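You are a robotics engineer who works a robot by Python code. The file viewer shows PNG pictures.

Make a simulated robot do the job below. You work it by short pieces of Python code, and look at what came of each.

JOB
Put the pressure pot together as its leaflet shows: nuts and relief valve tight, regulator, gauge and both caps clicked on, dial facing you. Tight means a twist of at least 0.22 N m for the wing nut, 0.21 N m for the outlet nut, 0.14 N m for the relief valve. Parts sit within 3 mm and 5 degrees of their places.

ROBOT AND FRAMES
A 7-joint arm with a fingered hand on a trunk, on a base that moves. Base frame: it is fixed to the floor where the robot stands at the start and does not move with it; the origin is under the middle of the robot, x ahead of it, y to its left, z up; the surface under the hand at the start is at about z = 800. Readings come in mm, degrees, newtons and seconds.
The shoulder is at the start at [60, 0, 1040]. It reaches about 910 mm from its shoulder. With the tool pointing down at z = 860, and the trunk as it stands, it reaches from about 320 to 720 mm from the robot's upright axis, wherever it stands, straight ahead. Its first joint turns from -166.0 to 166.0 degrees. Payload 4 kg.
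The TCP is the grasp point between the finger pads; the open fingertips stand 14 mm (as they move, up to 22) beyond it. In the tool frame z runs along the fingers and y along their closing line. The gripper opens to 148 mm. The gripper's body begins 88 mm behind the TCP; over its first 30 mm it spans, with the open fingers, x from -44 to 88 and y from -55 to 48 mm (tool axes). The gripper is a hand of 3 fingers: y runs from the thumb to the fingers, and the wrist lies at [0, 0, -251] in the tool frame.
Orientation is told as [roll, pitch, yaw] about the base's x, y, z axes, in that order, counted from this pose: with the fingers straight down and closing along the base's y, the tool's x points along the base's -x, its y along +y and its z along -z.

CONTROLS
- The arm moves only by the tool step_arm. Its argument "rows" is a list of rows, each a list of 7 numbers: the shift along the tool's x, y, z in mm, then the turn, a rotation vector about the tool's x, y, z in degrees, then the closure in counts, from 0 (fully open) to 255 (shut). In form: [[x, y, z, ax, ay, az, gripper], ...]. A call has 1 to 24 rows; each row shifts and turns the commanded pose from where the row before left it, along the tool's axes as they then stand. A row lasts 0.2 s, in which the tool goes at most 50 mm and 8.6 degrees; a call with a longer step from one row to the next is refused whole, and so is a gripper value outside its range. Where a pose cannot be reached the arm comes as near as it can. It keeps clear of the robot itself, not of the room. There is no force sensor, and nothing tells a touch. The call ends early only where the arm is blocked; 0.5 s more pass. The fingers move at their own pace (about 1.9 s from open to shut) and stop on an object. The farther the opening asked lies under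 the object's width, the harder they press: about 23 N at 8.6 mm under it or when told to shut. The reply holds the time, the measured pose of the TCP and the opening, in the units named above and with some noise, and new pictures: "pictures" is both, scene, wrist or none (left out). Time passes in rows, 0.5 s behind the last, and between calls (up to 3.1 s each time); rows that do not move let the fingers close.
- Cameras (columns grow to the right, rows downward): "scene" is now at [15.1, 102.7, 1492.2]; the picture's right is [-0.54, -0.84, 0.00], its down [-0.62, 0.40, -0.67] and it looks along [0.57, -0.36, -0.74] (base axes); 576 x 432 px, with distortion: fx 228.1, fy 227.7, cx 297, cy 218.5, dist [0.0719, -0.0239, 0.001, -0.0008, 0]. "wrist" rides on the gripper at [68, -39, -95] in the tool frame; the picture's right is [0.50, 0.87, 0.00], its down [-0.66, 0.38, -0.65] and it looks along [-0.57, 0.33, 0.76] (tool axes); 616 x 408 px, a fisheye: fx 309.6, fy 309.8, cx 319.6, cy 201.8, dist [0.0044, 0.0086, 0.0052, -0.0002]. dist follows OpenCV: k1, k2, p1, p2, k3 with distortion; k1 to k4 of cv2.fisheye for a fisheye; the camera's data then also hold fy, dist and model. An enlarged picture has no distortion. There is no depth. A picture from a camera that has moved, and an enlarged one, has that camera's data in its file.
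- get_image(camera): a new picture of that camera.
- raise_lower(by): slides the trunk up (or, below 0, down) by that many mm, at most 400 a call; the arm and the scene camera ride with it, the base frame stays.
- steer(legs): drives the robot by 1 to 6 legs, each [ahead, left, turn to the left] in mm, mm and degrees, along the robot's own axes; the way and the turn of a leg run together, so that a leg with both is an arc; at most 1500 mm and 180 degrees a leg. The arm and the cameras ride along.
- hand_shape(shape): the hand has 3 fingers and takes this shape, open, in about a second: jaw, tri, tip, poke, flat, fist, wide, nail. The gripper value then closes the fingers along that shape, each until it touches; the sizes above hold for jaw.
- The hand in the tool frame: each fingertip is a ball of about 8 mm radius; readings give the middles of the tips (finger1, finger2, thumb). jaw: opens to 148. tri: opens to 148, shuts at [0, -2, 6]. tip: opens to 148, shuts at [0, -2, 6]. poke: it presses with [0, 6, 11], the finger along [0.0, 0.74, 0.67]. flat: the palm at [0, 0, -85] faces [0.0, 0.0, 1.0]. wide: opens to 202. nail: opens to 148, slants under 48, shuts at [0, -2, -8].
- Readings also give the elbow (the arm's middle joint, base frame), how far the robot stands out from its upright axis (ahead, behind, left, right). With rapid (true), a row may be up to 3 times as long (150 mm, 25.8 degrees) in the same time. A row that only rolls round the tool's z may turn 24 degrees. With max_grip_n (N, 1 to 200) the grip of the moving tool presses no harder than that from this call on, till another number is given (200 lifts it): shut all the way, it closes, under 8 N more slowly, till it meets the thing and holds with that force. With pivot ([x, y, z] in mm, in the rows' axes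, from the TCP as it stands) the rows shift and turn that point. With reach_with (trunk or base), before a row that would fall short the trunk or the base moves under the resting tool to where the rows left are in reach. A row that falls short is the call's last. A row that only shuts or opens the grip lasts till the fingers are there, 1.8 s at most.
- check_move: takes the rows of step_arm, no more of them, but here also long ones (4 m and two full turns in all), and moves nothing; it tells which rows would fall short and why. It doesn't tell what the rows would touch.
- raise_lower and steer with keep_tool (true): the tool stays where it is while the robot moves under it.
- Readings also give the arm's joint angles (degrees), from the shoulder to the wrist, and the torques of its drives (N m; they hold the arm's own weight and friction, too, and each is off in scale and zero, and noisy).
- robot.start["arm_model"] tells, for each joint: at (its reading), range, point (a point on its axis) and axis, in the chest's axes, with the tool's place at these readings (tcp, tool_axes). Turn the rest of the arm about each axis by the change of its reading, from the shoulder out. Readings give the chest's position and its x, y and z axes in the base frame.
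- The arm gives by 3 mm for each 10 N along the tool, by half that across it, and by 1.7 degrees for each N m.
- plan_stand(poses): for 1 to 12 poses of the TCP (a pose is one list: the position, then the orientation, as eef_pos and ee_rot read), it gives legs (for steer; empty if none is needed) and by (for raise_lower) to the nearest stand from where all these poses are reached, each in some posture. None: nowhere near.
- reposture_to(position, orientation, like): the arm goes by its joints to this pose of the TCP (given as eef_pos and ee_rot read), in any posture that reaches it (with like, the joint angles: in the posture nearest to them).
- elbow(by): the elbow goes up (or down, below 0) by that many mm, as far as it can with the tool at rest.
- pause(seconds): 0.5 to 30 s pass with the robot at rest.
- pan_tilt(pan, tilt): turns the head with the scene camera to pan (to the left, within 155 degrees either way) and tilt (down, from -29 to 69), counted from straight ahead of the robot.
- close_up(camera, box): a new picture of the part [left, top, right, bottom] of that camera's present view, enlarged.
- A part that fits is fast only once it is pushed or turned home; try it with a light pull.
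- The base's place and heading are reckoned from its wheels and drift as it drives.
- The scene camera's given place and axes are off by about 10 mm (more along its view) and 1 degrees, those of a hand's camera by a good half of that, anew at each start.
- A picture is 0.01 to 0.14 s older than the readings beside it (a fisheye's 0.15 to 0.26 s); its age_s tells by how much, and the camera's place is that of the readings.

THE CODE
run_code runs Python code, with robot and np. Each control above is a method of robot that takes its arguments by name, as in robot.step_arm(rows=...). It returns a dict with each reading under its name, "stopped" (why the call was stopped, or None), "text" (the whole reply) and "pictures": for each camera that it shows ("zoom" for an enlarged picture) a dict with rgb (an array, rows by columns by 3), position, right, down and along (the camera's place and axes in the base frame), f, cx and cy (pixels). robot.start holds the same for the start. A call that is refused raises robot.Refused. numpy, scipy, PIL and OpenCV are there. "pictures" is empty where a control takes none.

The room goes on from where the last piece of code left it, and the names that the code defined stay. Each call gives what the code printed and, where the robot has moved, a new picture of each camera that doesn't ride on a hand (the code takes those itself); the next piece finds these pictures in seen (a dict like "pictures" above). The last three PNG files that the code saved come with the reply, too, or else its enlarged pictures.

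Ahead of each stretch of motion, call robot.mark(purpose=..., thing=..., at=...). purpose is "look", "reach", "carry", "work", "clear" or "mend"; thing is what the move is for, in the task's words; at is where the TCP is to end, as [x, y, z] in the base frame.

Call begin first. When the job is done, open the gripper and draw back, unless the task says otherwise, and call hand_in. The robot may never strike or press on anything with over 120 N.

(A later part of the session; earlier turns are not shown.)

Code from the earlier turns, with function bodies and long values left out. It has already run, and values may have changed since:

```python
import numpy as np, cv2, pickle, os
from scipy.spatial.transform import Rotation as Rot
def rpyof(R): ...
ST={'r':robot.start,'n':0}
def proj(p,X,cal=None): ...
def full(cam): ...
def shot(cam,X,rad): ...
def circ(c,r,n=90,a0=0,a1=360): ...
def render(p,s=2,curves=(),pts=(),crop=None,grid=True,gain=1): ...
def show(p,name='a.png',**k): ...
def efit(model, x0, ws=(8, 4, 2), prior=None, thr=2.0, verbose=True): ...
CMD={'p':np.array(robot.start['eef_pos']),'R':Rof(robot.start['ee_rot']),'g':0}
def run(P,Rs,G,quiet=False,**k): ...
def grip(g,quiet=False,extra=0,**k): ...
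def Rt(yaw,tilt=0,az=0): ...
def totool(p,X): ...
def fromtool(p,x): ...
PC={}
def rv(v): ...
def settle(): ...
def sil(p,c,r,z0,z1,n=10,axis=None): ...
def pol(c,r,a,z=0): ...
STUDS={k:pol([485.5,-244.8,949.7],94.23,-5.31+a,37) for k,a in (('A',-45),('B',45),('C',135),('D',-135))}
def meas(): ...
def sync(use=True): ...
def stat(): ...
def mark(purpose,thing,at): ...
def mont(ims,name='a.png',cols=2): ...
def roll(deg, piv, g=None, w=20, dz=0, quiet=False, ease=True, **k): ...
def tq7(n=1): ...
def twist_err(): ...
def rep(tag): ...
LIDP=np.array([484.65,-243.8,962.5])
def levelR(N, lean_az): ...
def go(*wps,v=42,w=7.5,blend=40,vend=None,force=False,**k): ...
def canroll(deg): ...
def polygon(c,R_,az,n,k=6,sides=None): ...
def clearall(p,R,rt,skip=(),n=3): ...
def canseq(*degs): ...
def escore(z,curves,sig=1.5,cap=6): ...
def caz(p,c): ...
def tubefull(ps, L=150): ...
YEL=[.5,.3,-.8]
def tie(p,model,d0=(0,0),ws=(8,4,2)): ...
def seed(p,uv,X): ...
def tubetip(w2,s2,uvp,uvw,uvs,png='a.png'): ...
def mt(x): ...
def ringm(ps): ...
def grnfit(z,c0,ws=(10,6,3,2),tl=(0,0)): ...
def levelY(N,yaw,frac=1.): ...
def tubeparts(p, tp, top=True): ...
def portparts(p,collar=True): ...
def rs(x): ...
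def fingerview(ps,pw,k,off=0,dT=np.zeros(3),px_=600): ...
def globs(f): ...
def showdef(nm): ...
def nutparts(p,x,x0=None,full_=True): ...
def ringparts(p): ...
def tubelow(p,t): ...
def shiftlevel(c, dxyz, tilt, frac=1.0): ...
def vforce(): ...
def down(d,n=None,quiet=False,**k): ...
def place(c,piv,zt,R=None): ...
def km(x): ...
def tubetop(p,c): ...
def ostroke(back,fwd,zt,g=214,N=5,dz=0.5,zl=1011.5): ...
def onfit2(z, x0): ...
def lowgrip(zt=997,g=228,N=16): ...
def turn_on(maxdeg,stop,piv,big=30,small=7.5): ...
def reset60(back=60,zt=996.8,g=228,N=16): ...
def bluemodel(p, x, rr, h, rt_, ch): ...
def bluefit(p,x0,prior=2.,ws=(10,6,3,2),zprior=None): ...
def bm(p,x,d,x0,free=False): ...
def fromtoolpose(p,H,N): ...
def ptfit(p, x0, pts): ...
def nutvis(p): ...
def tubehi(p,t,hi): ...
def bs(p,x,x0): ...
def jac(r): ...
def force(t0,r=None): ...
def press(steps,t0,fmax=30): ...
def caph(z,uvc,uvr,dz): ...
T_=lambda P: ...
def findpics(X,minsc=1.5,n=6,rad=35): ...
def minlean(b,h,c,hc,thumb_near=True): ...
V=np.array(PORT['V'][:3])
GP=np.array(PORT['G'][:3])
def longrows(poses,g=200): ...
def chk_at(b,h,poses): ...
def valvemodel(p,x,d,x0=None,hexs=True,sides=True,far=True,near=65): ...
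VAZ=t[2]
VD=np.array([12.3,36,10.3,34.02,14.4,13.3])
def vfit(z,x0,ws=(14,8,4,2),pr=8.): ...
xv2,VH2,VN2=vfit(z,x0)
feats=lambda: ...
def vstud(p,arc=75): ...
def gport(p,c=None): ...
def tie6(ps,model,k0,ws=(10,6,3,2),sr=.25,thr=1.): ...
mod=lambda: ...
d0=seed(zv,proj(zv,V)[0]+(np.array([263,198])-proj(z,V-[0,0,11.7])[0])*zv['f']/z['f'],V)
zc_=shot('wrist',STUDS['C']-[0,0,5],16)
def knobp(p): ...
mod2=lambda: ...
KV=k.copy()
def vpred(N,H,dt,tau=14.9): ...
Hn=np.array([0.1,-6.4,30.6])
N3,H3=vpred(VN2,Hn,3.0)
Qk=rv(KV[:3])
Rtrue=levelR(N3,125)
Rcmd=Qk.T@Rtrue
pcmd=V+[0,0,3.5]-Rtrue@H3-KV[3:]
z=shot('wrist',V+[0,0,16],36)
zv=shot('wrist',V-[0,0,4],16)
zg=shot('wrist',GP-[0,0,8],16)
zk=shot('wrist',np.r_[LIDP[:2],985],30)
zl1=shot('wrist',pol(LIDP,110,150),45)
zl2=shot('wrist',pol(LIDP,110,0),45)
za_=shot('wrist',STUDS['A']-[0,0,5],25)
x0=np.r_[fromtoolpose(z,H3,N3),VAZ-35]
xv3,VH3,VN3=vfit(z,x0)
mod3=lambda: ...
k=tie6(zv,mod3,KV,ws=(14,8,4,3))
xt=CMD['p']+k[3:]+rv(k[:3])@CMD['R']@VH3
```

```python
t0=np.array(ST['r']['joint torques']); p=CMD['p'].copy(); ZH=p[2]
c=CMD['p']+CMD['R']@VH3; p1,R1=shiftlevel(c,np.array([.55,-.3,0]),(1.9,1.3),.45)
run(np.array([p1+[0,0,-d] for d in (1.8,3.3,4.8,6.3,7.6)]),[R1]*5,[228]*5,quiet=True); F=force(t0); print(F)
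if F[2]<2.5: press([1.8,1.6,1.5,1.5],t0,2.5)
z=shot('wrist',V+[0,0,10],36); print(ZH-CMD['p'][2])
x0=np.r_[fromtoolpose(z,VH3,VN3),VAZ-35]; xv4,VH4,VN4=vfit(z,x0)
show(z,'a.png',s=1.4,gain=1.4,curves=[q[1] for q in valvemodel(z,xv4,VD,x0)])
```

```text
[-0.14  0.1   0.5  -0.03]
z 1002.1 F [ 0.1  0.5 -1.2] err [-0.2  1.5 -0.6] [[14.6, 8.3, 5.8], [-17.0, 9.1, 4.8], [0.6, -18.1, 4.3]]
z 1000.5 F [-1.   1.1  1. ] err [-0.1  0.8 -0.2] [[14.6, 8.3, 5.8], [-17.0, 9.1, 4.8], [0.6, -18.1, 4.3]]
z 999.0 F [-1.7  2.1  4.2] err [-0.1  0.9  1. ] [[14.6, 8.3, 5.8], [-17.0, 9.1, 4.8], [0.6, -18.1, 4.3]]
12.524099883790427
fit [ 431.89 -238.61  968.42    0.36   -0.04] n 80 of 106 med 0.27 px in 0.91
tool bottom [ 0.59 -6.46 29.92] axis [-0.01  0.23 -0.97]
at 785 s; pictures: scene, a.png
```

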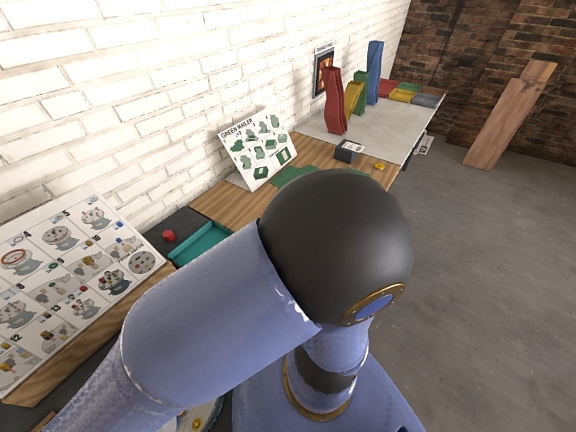

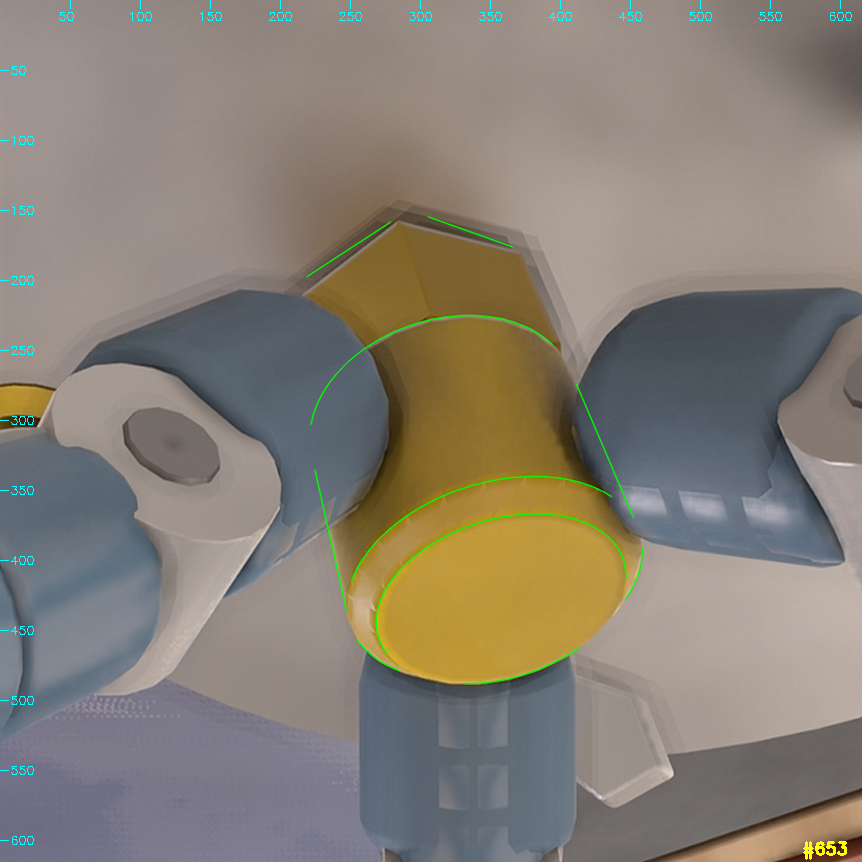

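```python
mark('work','relief valve',np.r_[V[:2],1004])
VC=V[:2]-k[3:5]; PVV=np.array([-.3,-.3]); print(VC)
p=CMD['p'].copy(); Rc=CMD['R'].copy(); Ru=Rt(220)
run([p+[0,0,1.5]]*2,[Rc]*2,[210,192],quiet=True)
go((place(VC,PVV,1011,Ru),Ru,192),v=5,w=5,quiet=True); settle(); sync(); stat()
z=shot('wrist',V+[0,0,10],36)
x0=np.r_[VC,969.4,0,0,VAZ-35]
def vfit2(z,x0,hexs=True,ws=(12,8,4,2),pr=2.):
    def m(t): return valvemodel(z,t,VD,x0,hexs=hexs,sides=True,near=60)
    x=efit(m,x0,ws=ws,thr=.6,prior=lambda t:(t[3:5])/pr); print('tool',totool(z,x[:3]+[0,0,36])); return x,[q[1] for q in m(x)]
xv5,c5=vfit2(z,x0); show(z,'a.png',s=1.4,gain=1.4,curves=c5)
for b_,f_ in ((240,330),(260,330),(270,360),(280,360)): print(b_,f_,canseq(-b_,f_)[:120])
```

```text
[ 432.15 -240.31]
t 788.3 pos [ 432.95 -239.2  1011.  ] rot [   0.     -0.2  -139.96] err [0.28 0.91 0.  ] [-0.11  0.13  0.04] gap 37.8 g 192 
  q [-111.4, -5.1, -40.0, 134.7, -4.4, 49.5, 94.6] tq [0.06, -3.71, 0.27, -5.79, -0.05, 0.02, 0.02] 
  tips [[22.3, 11.4, 4.9], [-23.1, 13.5, 5.8], [0.0, -26.1, 6.2]] chest [164.4, -390.3, 1107.1] 
fit [ 432.06 -239.4   969.62   -0.74    0.18   13.52] n 131 of 146 med 0.30 px in 0.82
tool [-0.01 -0.94  5.38]
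240 330 every row is in reach
260 330 every row is in reach
270 360 every row is in reach
280 360 every row is in reach
at 788 s; pictures: scene, a.png
```

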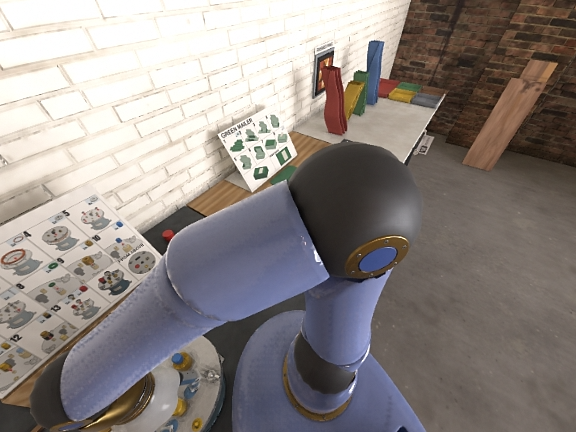

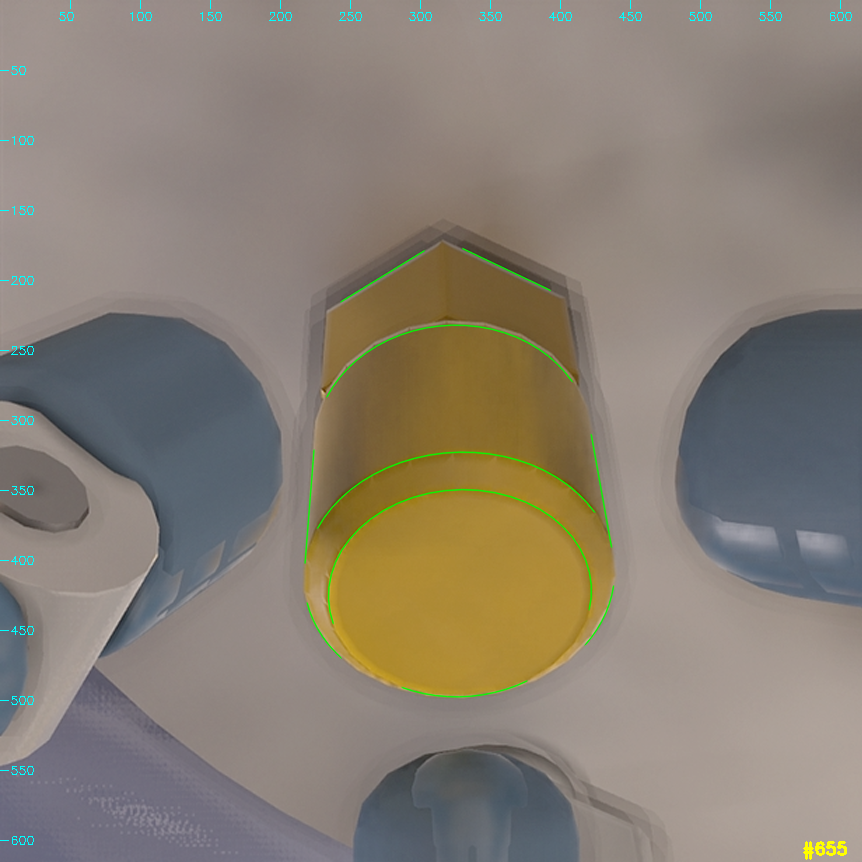

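```python
VC=np.array([432.1,-239.7]); PVV=np.array([-.3,-.3])
for zt,rt_ in ((1003,20.4),(1009,26)):
    L=[clearall(np.r_[V[:2],zt],Rt(y),rt_,skip=('V',)) for y in range(0,120,6)]; print(zt,sorted((round(min(l[k_] for l in L),1),k_) for k_ in L[0])[:4])
roll(-255,PVV,w=23.6,quiet=True)
run([place(VC,PVV,1005.8)],[CMD['R']],[202],quiet=True); grip(226,quiet=True,max_grip_n=6); rep('gripped')
run([place(VC,PVV,1005.1)],[CMD['R']],[226],quiet=True)
za=shot('wrist',V+[0,0,10],36); xa,Ha,Na=vfit(za,xv5,pr=1.); print('force',force(t0)); stat()
show(za,'a.png',s=1.4,gain=1.4,curves=[q[1] for q in valvemodel(za,xa,VD,xv5)])
```

```text
1003 [(0.9, 'knob'), (11.6, 'tube'), (12.9, 'wnC'), (14.2, 'wnD')]
1009 [(2.4, 'knob'), (10.0, 'tube'), (14.4, 'wnC'), (15.5, 'wnD')]
gripped tq7 0.02 q7 -145.9 lag 0.16 gap 25.9 [[15.6, 8.5, 4.7], [-17.1, 10.0, 4.8], [0.2, -19.0, 5.8]]
fit [ 431.47 -240.15  969.32    0.39    0.49] n 99 of 106 med 0.24 px in 0.83
tool bottom [-0.17  0.44 35.78] axis [ 0.01 -0.   -1.  ]
force [-0.32 -0.52  2.95 -0.04]
t 793.8 pos [ 431.88 -241.11 1005.2 ] rot [  0.2    0.1  114.84] err [-0.08 -1.01  0.1 ] [-0.16  0.12 -0.16] gap 24.7 g 226 
  q [-149.5, -14.2, -72.8, 135.3, -17.7, 50.5, -146.0] tq [0.28, 1.26, 1.36, -5.81, -0.18, 0.02, -0.01] 
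  tips [[15.6, 8.5, 4.7], [-16.3, 9.8, 5.7], [0.2, -19.0, 5.8]] chest [164.3, -390.3, 1106.6]
at 794 s; pictures: scene, a.png
```

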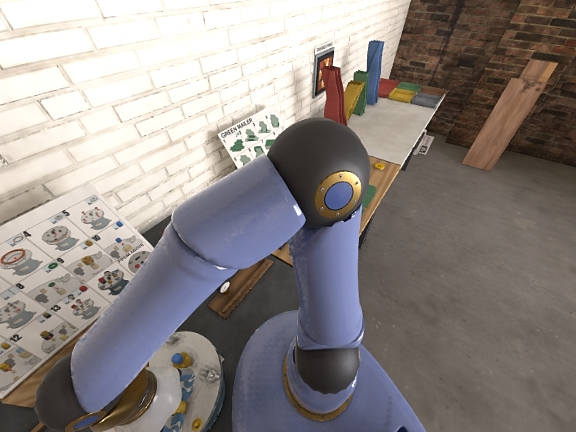

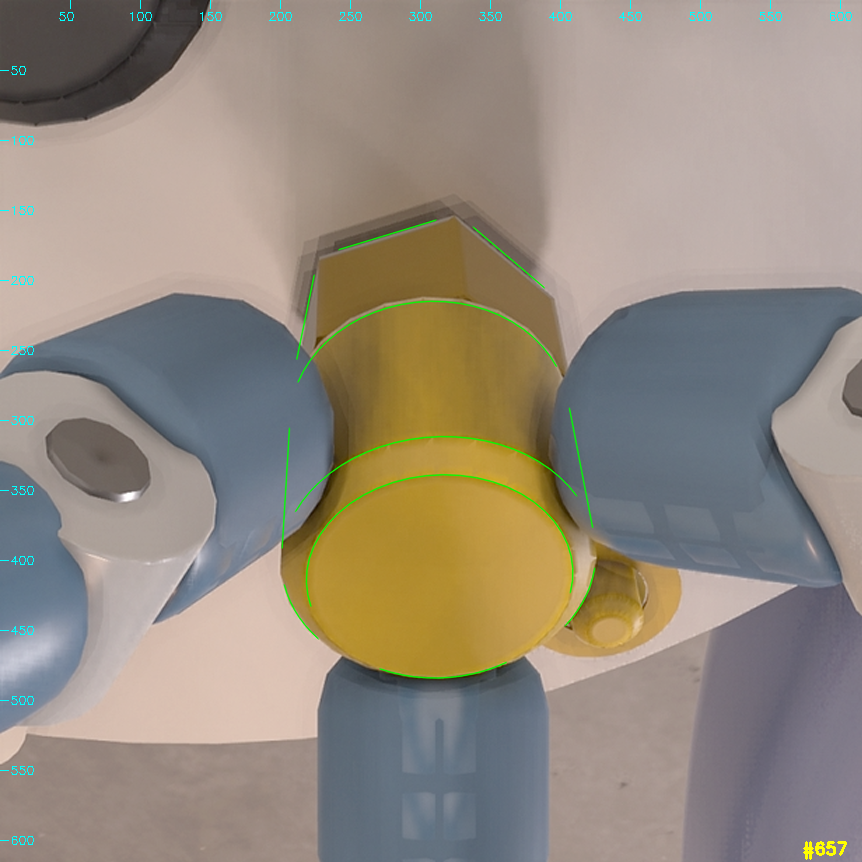

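```python
PVV=np.array([-.25,.1]); VC=np.array([431.8,-239.9])
def lidz(p,k0):
    # true height of the hand from the lid's features in view
    return None
canroll(330); roll(330,PVV,w=23.6,dz=.6,quiet=True); VT=330; rep(VT); settle()
zb=shot('wrist',V+[0,0,10],36); x0=xa+[0,0,-1.2,0,0,30]
def vhex(z,x0,daz=30):
    sc=[(escore(z,[q[1] for q in valvemodel(z,np.r_[x0[:5],az],VD,np.r_[x0[:5],az])[-3:] if len(q)==3],sig=2),az) for az in np.arange(x0[5]-daz,x0[5]+daz,1.)]
    return max(sc)[1]
xb,Hb_,Nb=vfit(zb,x0,pr=1.); xb[5]=vhex(zb,xb); xa[5]=vhex(za,xa); print('az',xa[5],xb[5]); stat()
show(zb,'a.png',s=1.4,gain=1.4,curves=[q[1] for q in valvemodel(zb,xb,VD,xb)])
```

```text
330 tq7 -0.01 q7 167.6 lag -0.04 gap 25.0 [[14.8, 9.1, 4.8], [-15.5, 8.9, 4.9], [0.2, -19.0, 5.8]]
fit [ 431.9  -239.68  967.82    0.25    0.67] n 90 of 106 med 0.23 px in 0.88
tool bottom [-0.26 -0.19 36.68] axis [ 0.01 -0.   -1.  ]
az 12.521268177154042 43.52126817715404
t 797.8 pos [ 431.55 -239.21 1005.2 ] rot [ -0.1    0.1  145.04] err [-0.47  0.76  0.7 ] [ 0.04 -0.16  0.04] gap 25.7 g 226 
  q [-99.4, -4.0, -28.6, 135.5, -2.6, 48.1, 167.6] tq [0.12, -5.15, 0.06, -6.5, 0.0, -0.17, -0.03] 
  tips [[14.8, 9.1, 4.8], [-16.9, 9.3, 4.7], [0.2, -19.0, 5.8]] chest [164.7, -391.0, 1105.0]
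at 798 s; pictures: scene, a.png
```

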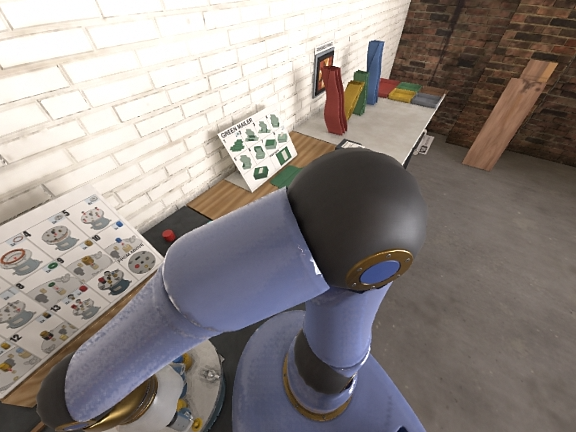

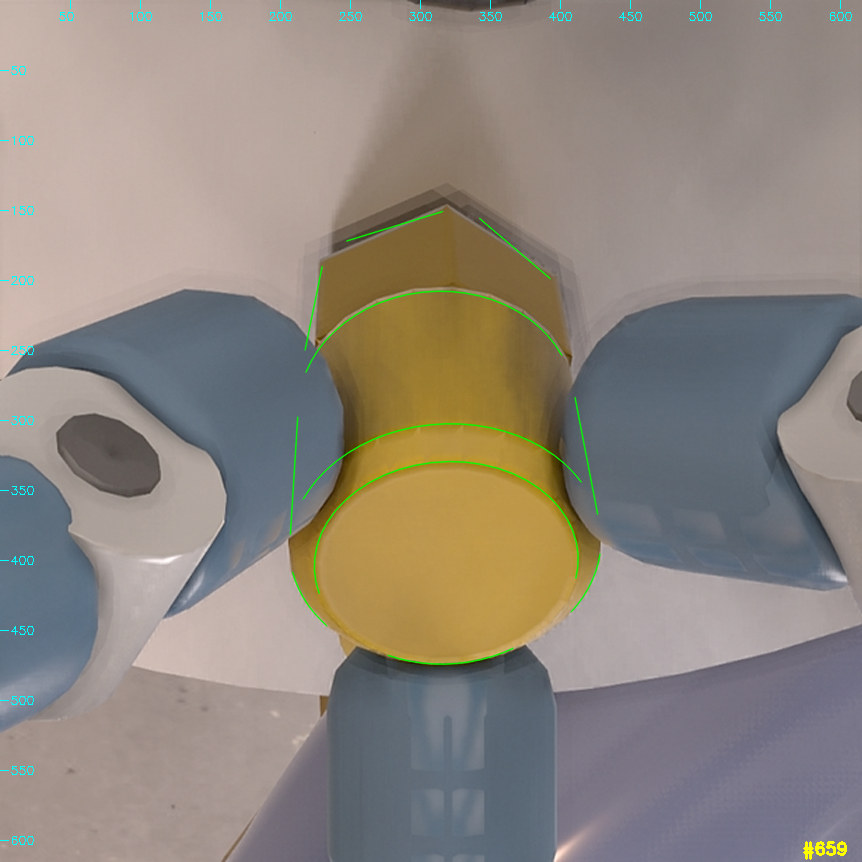

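```python
def vstroke(back,fwd,zt,zl,g=226,N=6,dz=.5):
    R_=CMD['R'].copy(); p=CMD['p'].copy()
    run([p+[0,0,.6],np.r_[p[:2],zl]],[R_]*2,[208,200],quiet=True)
    roll(-back,PVV,w=23.6,quiet=True)
    run([place(VC,PVV,zt)],[CMD['R']],[204],quiet=True); grip(g,quiet=True,max_grip_n=N); rep('gripped')
    za=shot('wrist',V+[0,0,10],36)
    canroll(fwd); roll(fwd,PVV,w=23.6,dz=dz,quiet=True); rep('turned'); settle()
    zb=shot('wrist',V+[0,0,10],36); stat()
    return za,zb
za,zb=vstroke(330,330,1004.9,1009.5); VT+=330
xa,_,_=vfit(za,xb,pr=1.); xb,_,_=vfit(zb,xa+[0,0,-1.3,0,0,35],pr=1.); xa[5]=vhex(za,xa); xb[5]=vhex(zb,xb); print(xa[5],xb[5])
mont([render(za,s=1.4,gain=1.4,curves=[q[1] for q in valvemodel(za,xa,VD,xa)]),render(zb,s=1.4,gain=1.4,curves=[q[1] for q in valvemodel(zb,xb,VD,xb)])],'a.png')
```

```text
gripped tq7 0.03 q7 -157.3 lag -0.04 gap 20.5 [[15.8, 8.6, 6.2], [-15.6, 10.4, 6.4], [-0.1, -18.0, 6.6]]
turned tq7 -0.04 q7 168.0 lag 0.06 gap 19.8 [[15.7, 8.8, 6.0], [-17.0, 9.1, 5.6], [-0.1, -18.0, 6.6]]
t 807.7 pos [ 431.56 -239.71 1004.1 ] rot [  0.     0.1  145.14] err [-0.5   0.25 -0.3 ] [-0.04 -0.1   0.14] gap 19.1 g 226 
  q [-100.4, -4.0, -29.5, 135.5, -2.8, 47.9, 167.8] tq [0.26, -5.47, -0.01, -5.89, -0.16, 0.21, -0.03] 
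  tips [[16.2, 9.5, 6.0], [-17.0, 9.1, 5.6], [0.0, -18.0, 7.2]] chest [164.7, -390.8, 1105.2] 
fit [ 431.44 -240.33  967.9     0.44    0.53] n 94 of 106 med 0.26 px in 0.82
tool bottom [-0.02  0.59 37.  ] axis [ 0.01 -0.01 -1.  ]
fit [ 431.38 -240.61  966.52    0.2     0.8 ] n 95 of 106 med 0.27 px in 0.87
tool bottom [-0.18  0.9  37.88] axis [ 0.01 -0.01 -1.  ]
52.52126817715404 82.52126817715404
at 808 s; pictures: scene, a.png
```

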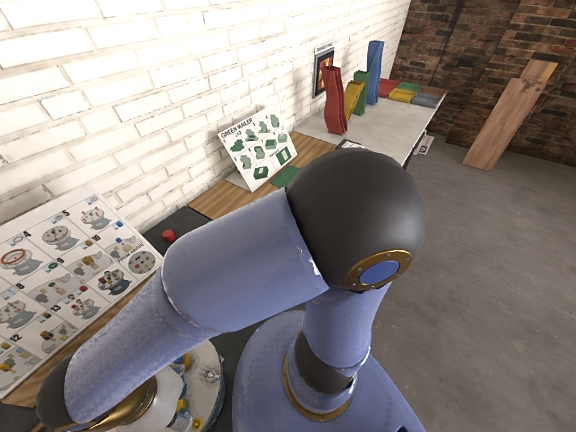

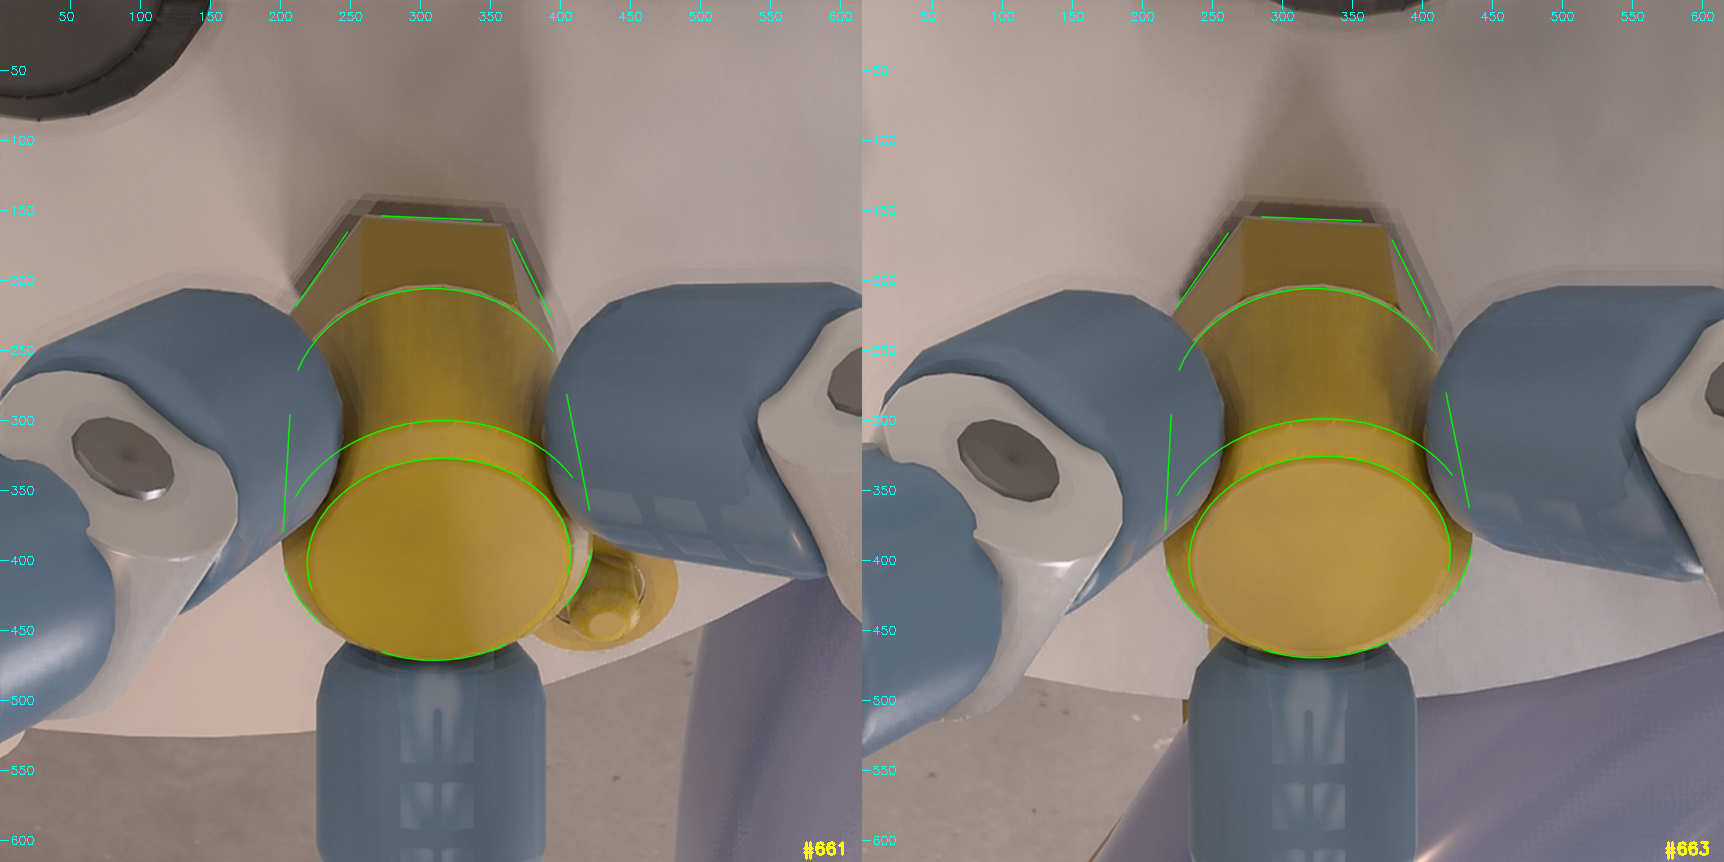

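```python
stat(); print(CMD['p'],rpyof(CMD['R']),CMD['g'],VT,VC,PVV,xb)
w=full('wrist'); show(w,'a.png',s=1.8,gain=1.2)
```

```text
t 807.7 pos [ 431.56 -239.71 1004.1 ] rot [  0.     0.1  145.14] err [-0.5   0.25 -0.3 ] [-0.04 -0.1   0.14] gap 19.1 g 226 
  q [-100.4, -4.0, -29.5, 135.5, -2.8, 47.9, 167.8] tq [0.26, -5.47, -0.01, -5.89, -0.16, 0.21, -0.03] 
  tips [[16.2, 9.5, 6.0], [-17.0, 9.1, 5.6], [0.0, -18.0, 7.2]] chest [164.7, -390.8, 1105.2] 
[ 432.06 -239.96 1004.4 ] [  0.03  -0.01 144.99] 226 660 [ 431.8 -239.9] [-0.25  0.1 ] [ 431.38 -240.61  966.52    0.2     0.8    82.52]
at 808 s; pictures: a.png
```

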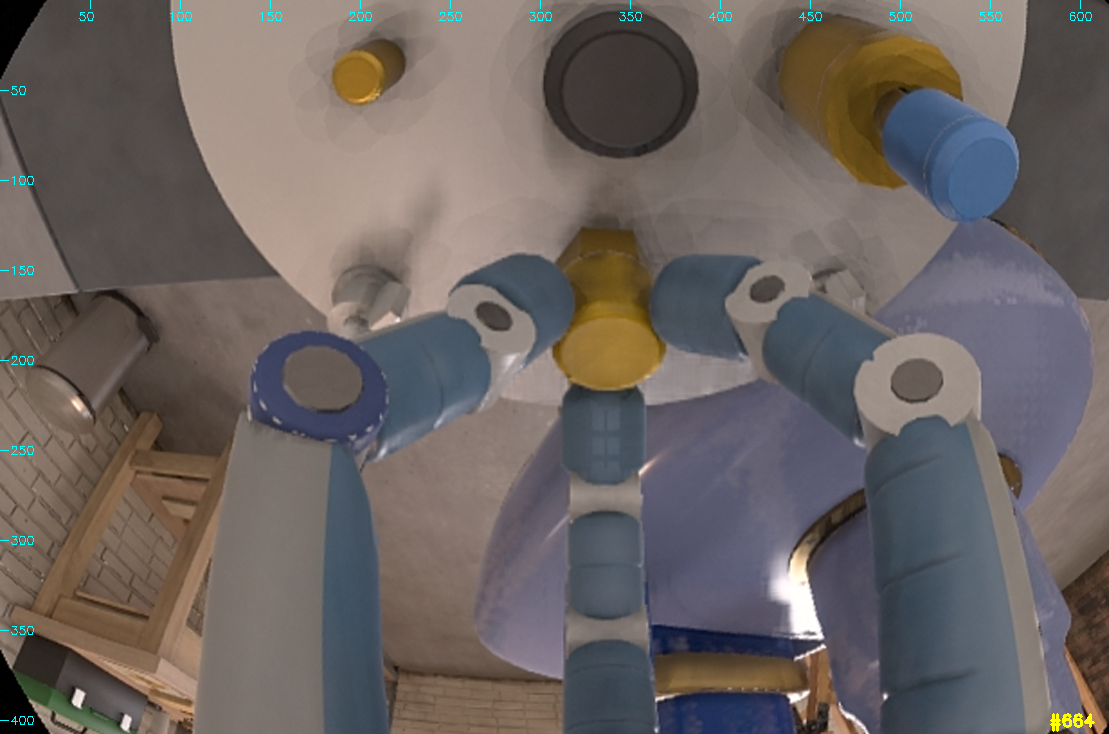

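```python
VC=np.array([431.7,-240.0])
za,zb=vstroke(330,330,1004.2,1009,dz=.6); VT+=330
xa,_,_=vfit(za,xb,pr=1.); xb,_,_=vfit(zb,xa+[0,0,-1.3,0,0,35],pr=1.); xa[5]=vhex(za,xa); xb[5]=vhex(zb,xb); print(xa[5],xb[5])
mont([render(za,s=1.4,gain=1.4,curves=[q[1] for q in valvemodel(za,xa,VD,xa)]),render(zb,s=1.4,gain=1.4,curves=[q[1] for q in valvemodel(zb,xb,VD,xb)])],'a.png')
```

```text
gripped tq7 -0.03 q7 -155.3 lag -0.04 gap 24.0 [[15.9, 7.8, 6.2], [-15.5, 9.5, 6.0], [-0.3, -18.7, 4.6]]
turned tq7 0.01 q7 167.2 lag -0.14 gap 24.7 [[15.6, 8.7, 4.9], [-15.5, 9.5, 6.0], [-0.3, -18.7, 4.6]]
t 818.5 pos [ 430.96 -239.52 1005.5 ] rot [  0.3   -0.2  145.04] err [-1.    0.54  1.9 ] [-0.11  0.32  0.04] gap 23.5 g 226 
  q [-98.9, -3.9, -28.2, 135.4, -2.3, 48.3, 167.3] tq [0.22, -4.88, -0.06, -5.52, -0.1, -0.14, -0.05] 
  tips [[15.6, 8.7, 4.9], [-16.5, 7.5, 5.5], [-0.3, -18.7, 4.6]] chest [163.9, -390.3, 1106.8] 
fit [ 431.22 -240.54  965.93    0.17    0.67] n 95 of 106 med 0.25 px in 0.87
tool bottom [ 0.03  0.75 38.28] axis [ 0.01 -0.01 -1.  ]
fit [ 432.33 -239.78  963.61    0.03    0.42] n 89 of 106 med 0.25 px in 0.79
tool bottom [ 0.14 -0.46 39.99] axis [ 0.01 -0.   -1.  ]
74.52126817715404 97.52126817715404
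at 818 s; pictures: scene, a.png
```

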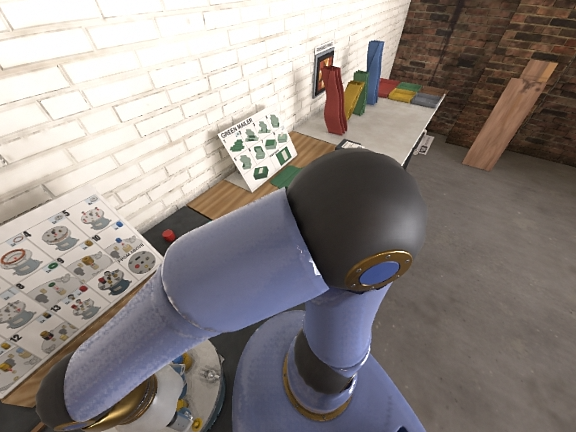

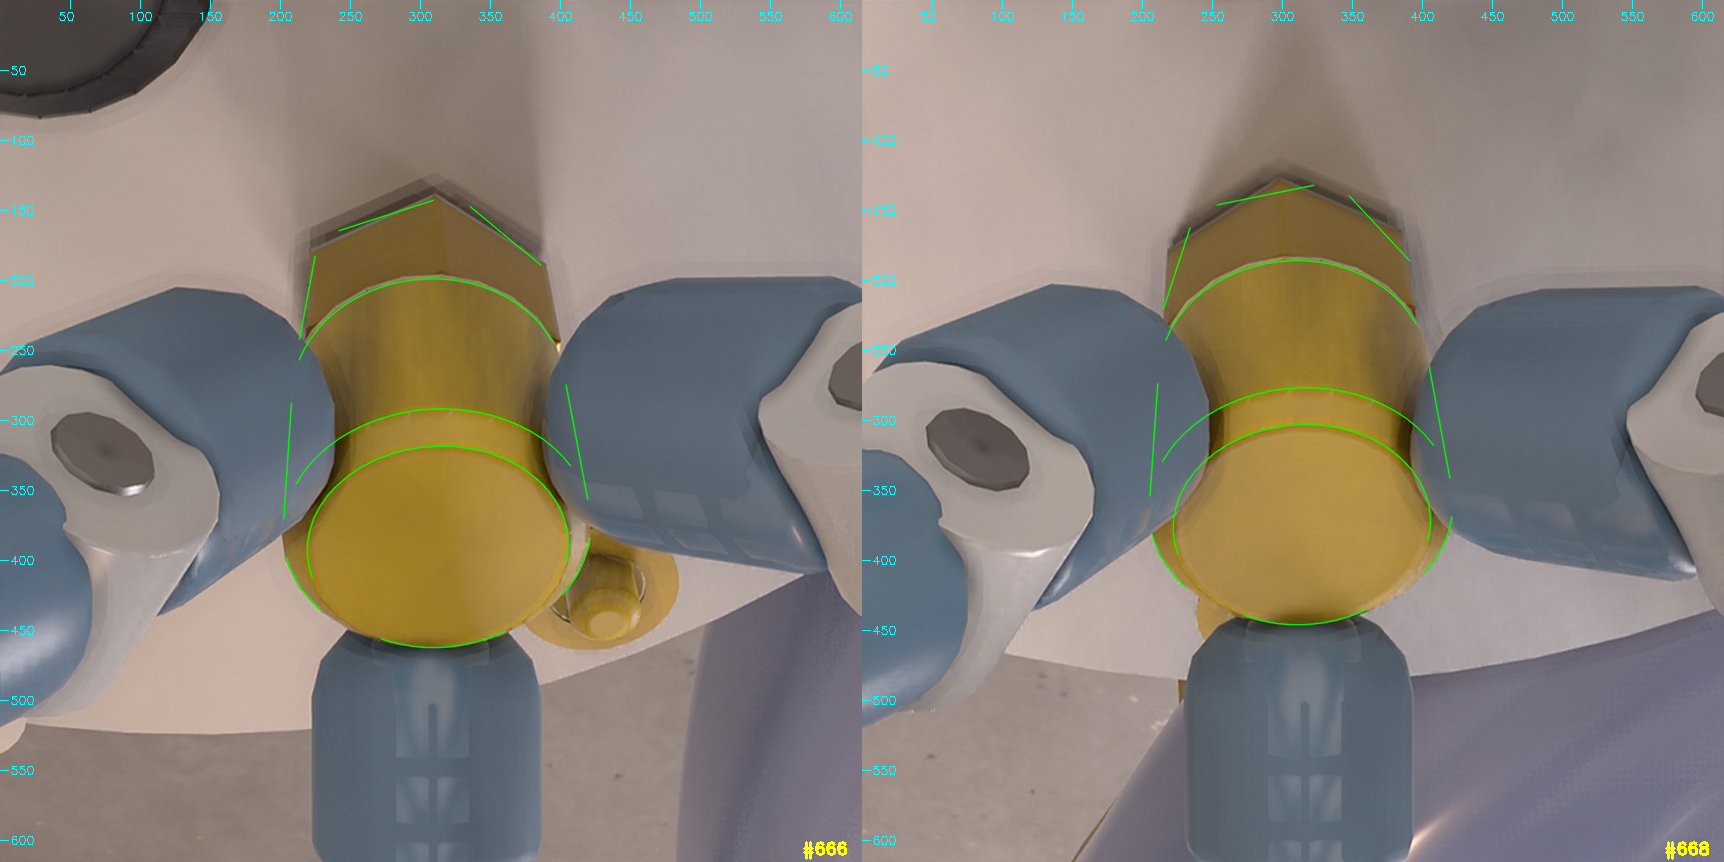

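```python
R_=CMD['R'].copy(); p=CMD['p'].copy()
run([p+[0,0,1.2],np.r_[p[:2],1008.5]],[R_]*2,[208,200],quiet=True)
roll(-270,PVV,w=23.6,quiet=True)
run([place(VC,PVV,1003.0)],[CMD['R']],[204],quiet=True); grip(228,quiet=True,max_grip_n=7); rep('gripped')
za=shot('wrist',V+[0,0,10],36); done=0
for s_ in (70,45,40,35,35,35):
    roll(s_,PVV,w=23.6,ease=False,dz=s_/720,quiet=True); done+=s_; r=ST['r']; print(done,'tq7',tq7(),'lag %.2f'%twist_err(),'err',np.round(meas()[0]-CMD['p'],1),r['fingertips'])
    if tq7()>.07: break
VT+=done; zb=shot('wrist',V+[0,0,10],36); stat()
xa,_,_=vfit(za,xb+[0,0,1,0,0,0],pr=1.); xb,_,_=vfit(zb,xa,pr=1.)
mont([render(za,s=1.4,gain=1.4),render(zb,s=1.4,gain=1.4)],'a.png')
```

```text
gripped tq7 -0.01 q7 -97.2 lag 0.16 gap 23.6 [[15.7, 9.2, 4.9], [-16.7, 10.0, 4.4], [-0.4, -16.8, 4.3]]
70 tq7 -0.01 lag 0.06 err [ 0.  -0.4  1.1] [[16.5, 8.9, 5.3], [-16.7, 8.9, 5.2], [-0.4, -16.8, 4.3]]
115 tq7 0.07 lag -0.04 err [-0.6 -0.2  2.7] [[15.7, 6.8, 4.4], [-14.9, 8.1, 4.0], [-0.4, -16.8, 4.3]]
155 tq7 0.07 lag -0.04 err [-0.2  0.3  2.8] [[13.9, 6.5, 3.9], [-14.6, 6.6, 3.4], [0.8, -16.0, 4.0]]
190 tq7 0.07 lag 0.16 err [-0.6  0.5  2.4] [[13.7, 5.0, 4.1], [-14.2, 8.2, 3.7], [0.8, -16.0, 4.0]]
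225 tq7 0.06 lag 0.16 err [-0.7  0.1  2.4] [[12.9, 6.9, 4.7], [-14.3, 7.3, 3.7], [-0.3, -15.7, 3.8]]
260 tq7 0.05 lag 0.16 err [ 1.5 -0.5  5.1] [[14.2, 4.9, 3.7], [-14.3, 8.0, 4.2], [0.1, -16.6, 4.9]]
t 829.6 pos [ 433.47 -240.49 1007.7 ] rot [ -0.1    0.1  154.84] err [ 1.5  -0.48  5.06] [ 0.07 -0.15 -0.16] gap 22.3 g 228 
  q [-96.2, -4.1, -25.5, 135.1, -2.3, 48.5, 157.4] tq [0.31, -3.47, 0.02, -2.94, 0.13, 0.44, 0.05] 
  tips [[14.2, 4.9, 3.7], [-14.3, 8.0, 4.2], [0.1, -16.6, 4.9]] chest [163.9, -390.0, 1105.9] 
fit [ 430.6  -239.14  963.5     0.61   -0.03] n 94 of 106 med 0.29 px in 0.80
tool bottom [-0.34  1.49 39.5 ] axis [ 0.01 -0.01 -1.  ]
fit [ 434.04 -239.06  963.59    0.3    -6.03] n 49 of 106 med 0.50 px in 0.55
tool bottom [ 1.48 -1.76 39.04] axis [-0.09  0.05 -0.99]
at 830 s; pictures: scene, a.png
```

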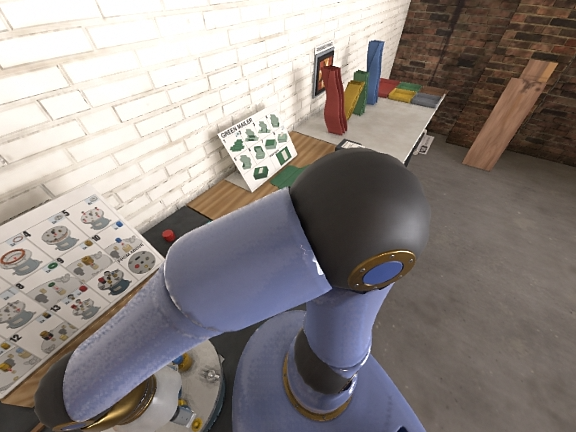

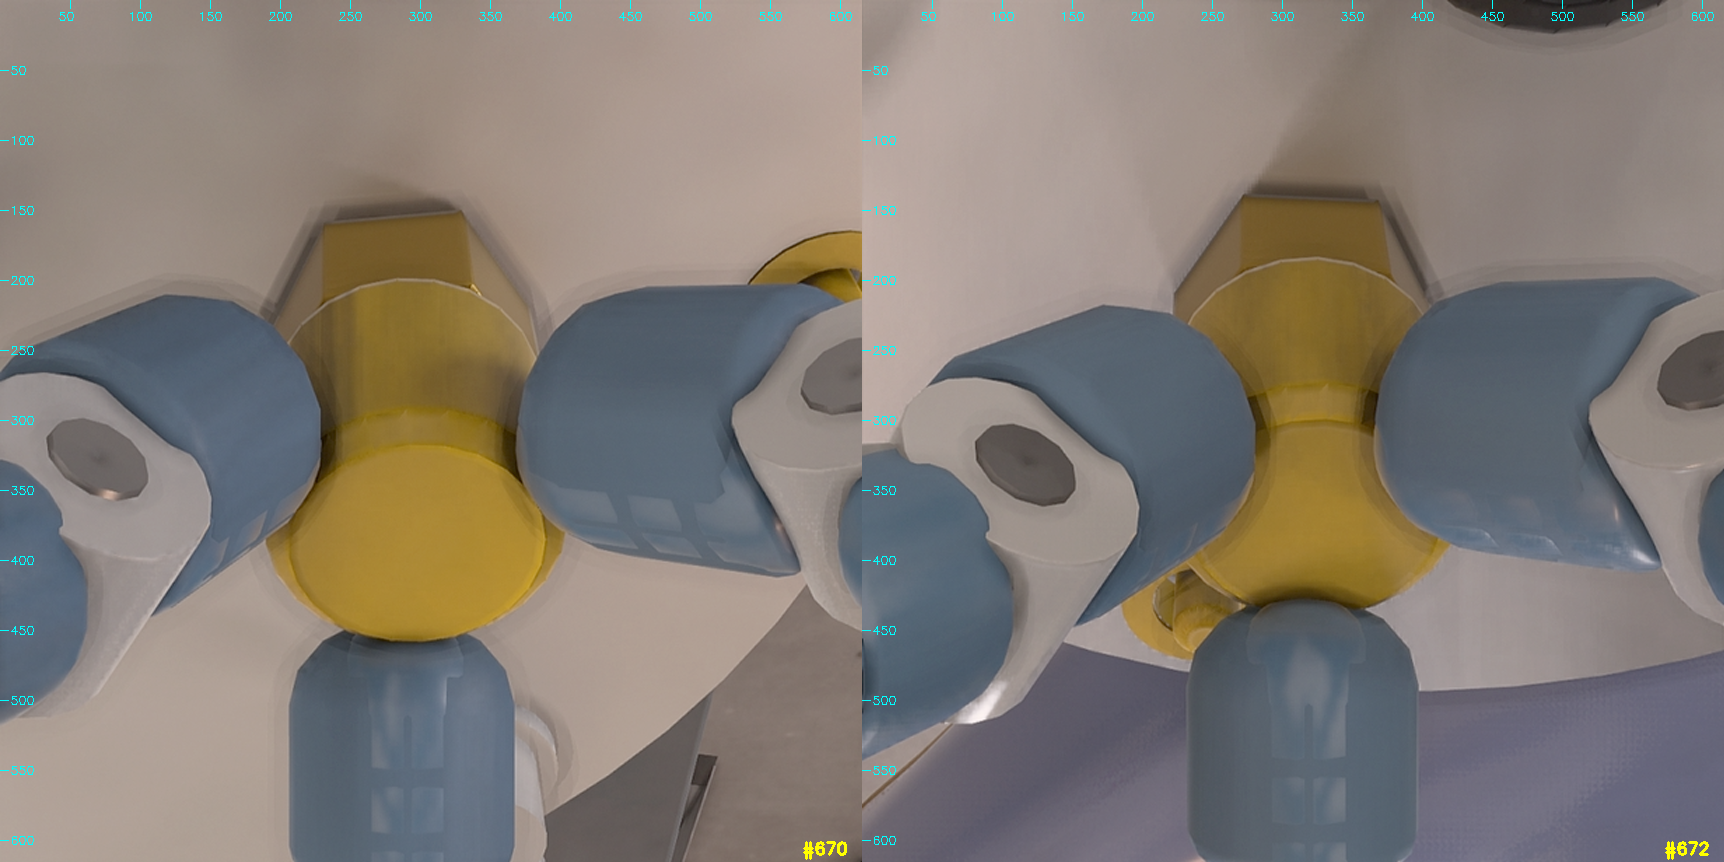

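```python
L=[clearall(np.r_[V[:2],995.5],Rt(y),r_,skip=('V',)) for y,r_ in [(296,25),(296,20.4),(265,20.4),(232,20.4),(236,25)]]
for l_ in L: print(sorted((round(v,1),k_) for k_,v in l_.items())[:3])
R_=CMD['R'].copy(); p=CMD['p'].copy()
run([p+[0,0,3.5],np.r_[p[:2],1009]],[R_]*2,[212,200],quiet=True)
roll(-139,PVV,w=23.6,quiet=True); settle(); sync()
zc=shot('wrist',V+[0,0,10],36)
best=None
for az in (0,15,30,45):
    x_,c_=vfit2(zc,np.r_[VC,964.4,0,0,az]); sc=escore(zc,c_)
    if best is None or sc>best[0]: best=(sc,x_,c_)
xv6=best[1]; print(xv6); stat(); show(zc,'a.png',s=1.4,gain=1.4,curves=best[2])
```

```text
[(3.3, 'knob'), (4.8, 'wnC'), (10.4, 'tube')]
[(4.7, 'knob'), (7.4, 'wnC'), (12.3, 'tube')]
[(12.0, 'pin'), (12.9, 'tube'), (16.0, 'onut')]
[(4.0, 'knob'), (8.5, 'wnD'), (16.9, 'pin')]
[(5.3, 'knob'), (6.2, 'wnD'), (14.2, 'pin')]
fit [ 429.78 -237.85  961.16    4.23    7.3   -23.43] n 93 of 156 med 0.51 px in 0.62
tool [ 2.31 -0.99 11.96]
fit [ 431.36 -236.34  962.57    6.11    0.89   38.2 ] n 88 of 146 med 0.53 px in 0.58
tool [ 3.05  1.07 10.54]
fit [ 431.48 -239.15  962.63   -0.07    0.25   34.43] n 105 of 146 med 0.55 px in 0.61
tool [ 0.43  0.03 10.48]
fit [ 432.33 -238.91  960.64    3.51    1.06   38.04] n 88 of 156 med 0.63 px in 0.57
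tool [ 0.31  0.91 12.47]
[ 429.78 -237.85  961.16    4.23    7.3   -23.43]
t 832.9 pos [ 432.24 -238.1  1009.5 ] rot [  0.1    0.1  -65.86] err [0.62 1.46 0.39] [ 0.13 -0.06  0.14] gap 32.7 g 200 
  q [-106.2, -5.2, -34.9, 134.9, -3.9, 49.3, 20.0] tq [0.14, -4.06, 0.28, -5.75, -0.02, 0.04, 0.03] 
  tips [[20.6, 11.5, 5.8], [-20.7, 11.8, 5.2], [0.8, -24.1, 5.3]] chest [164.0, -389.8, 1105.7]
at 833 s; pictures: scene, a.png
```

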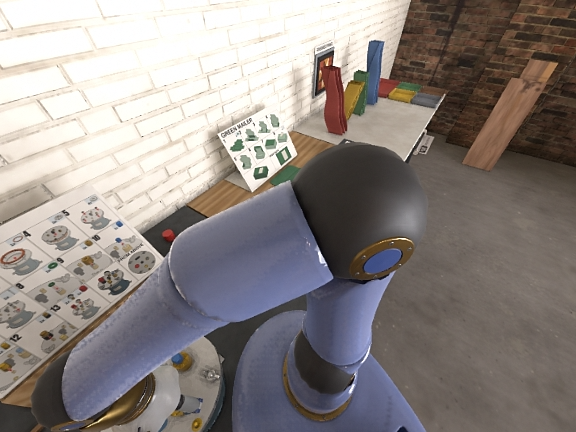

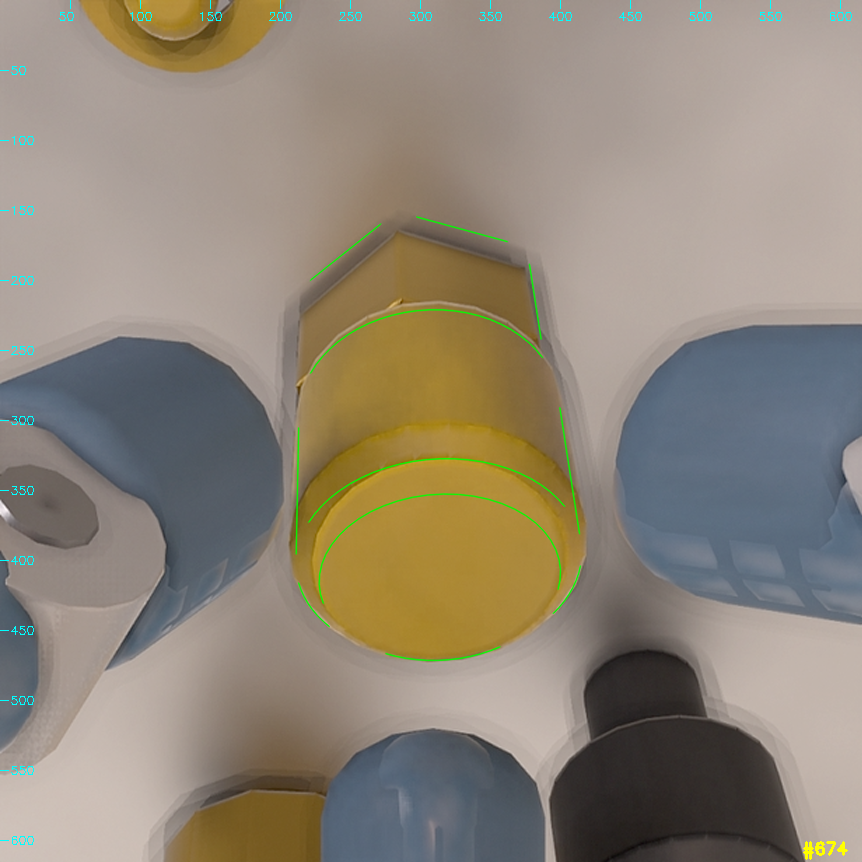

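```python
def vfit3(z,x0,sides=True):
    def m(t):
        x=np.r_[t[:3],0,0,t[3]]; xx=np.r_[x0[:3],0,0,x0[3]]; a=caz(z,xx); sd=[k for k in range(6) if abs((x0[3]+30+60*k-a+180)%360-180)<55]
        return valvemodel(z,x,VD,xx,hexs=False,sides=sides,near=45)+[(z,x[:3]+c_,0,YEL) for c_ in polygon([0,0,0],13.3,t[3],6,k=12,sides=sd)]
    t=efit(m,x0,ws=(7,4,2),thr=.5); return t,[q[1] for q in m(t)]
tv0,_=vfit3(zc,np.r_[431.5,-239.15,962.8,34.4])
VC=np.array([431.4,-239.4]); PVV=np.array([0,-.1])
p=place(VC,PVV,996.2); p0=CMD['p'].copy(); run([p0+(p-p0)*f_ for f_ in (.5,1)],[CMD['R']]*2,[200,202],quiet=True)
grip(250,quiet=True,max_grip_n=22); rep('gripped'); done=0
for s_ in (12,8,7,6,6,6,6,6,5):
    roll(s_,PVV,w=12,ease=False,quiet=True); done+=s_; r=ST['r']; print(done,'tq7',tq7(),'lag %.2f'%twist_err(),'tq',r['joint torques'][1],r['joint torques'][4:6],r['fingertips'])
    if tq7()>=.25: break
zb=shot('wrist',V+[0,0,10],36); stat(); show(zb,'a.png',s=1.4,gain=1.4)
```

```text
fit [ 430.58 -238.22  964.03   23.98] n 129 of 150 med 0.46 px in 0.64
gripped tq7 -0.02 q7 18.6 lag -0.15 gap 20.0 [[14.8, 9.8, 5.2], [-15.2, 8.6, 4.5], [-0.6, -17.4, 6.0]]
12 tq7 0.08 lag -0.25 tq -5.79 [0.66, -0.53] [[15.8, 7.1, 5.2], [-13.2, 9.8, 5.6], [-0.6, -17.4, 6.0]]
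20 tq7 0.19 lag -0.44 tq -5.75 [0.45, -0.85] [[15.8, 7.1, 5.2], [-13.2, 9.8, 5.6], [-0.6, -17.4, 6.0]]
27 tq7 0.15 lag -0.94 tq -5.84 [0.14, -0.76] [[15.8, 7.1, 5.2], [-13.2, 9.8, 5.6], [-0.6, -17.4, 6.0]]
33 tq7 0.25 lag -0.64 tq -5.12 [0.08, -0.25] [[15.8, 7.1, 5.2], [-13.2, 9.8, 5.6], [-0.6, -17.4, 6.0]]
t 837.8 pos [ 430.57 -240.32  996.2 ] rot [  0.1    0.1  -98.36] err [-0.93 -0.91  0.  ] [ 0.08 -0.13  0.64] gap 20.6 g 250 
  q [-102.5, -3.2, -31.8, 136.3, -2.3, 46.4, 50.9] tq [0.34, -5.12, -0.16, -6.99, 0.08, -0.25, 0.25] 
  tips [[15.8, 7.1, 5.2], [-13.2, 9.8, 5.6], [-0.6, -17.4, 6.0]] chest [163.9, -389.9, 1105.7]
at 838 s; pictures: scene, a.png
```

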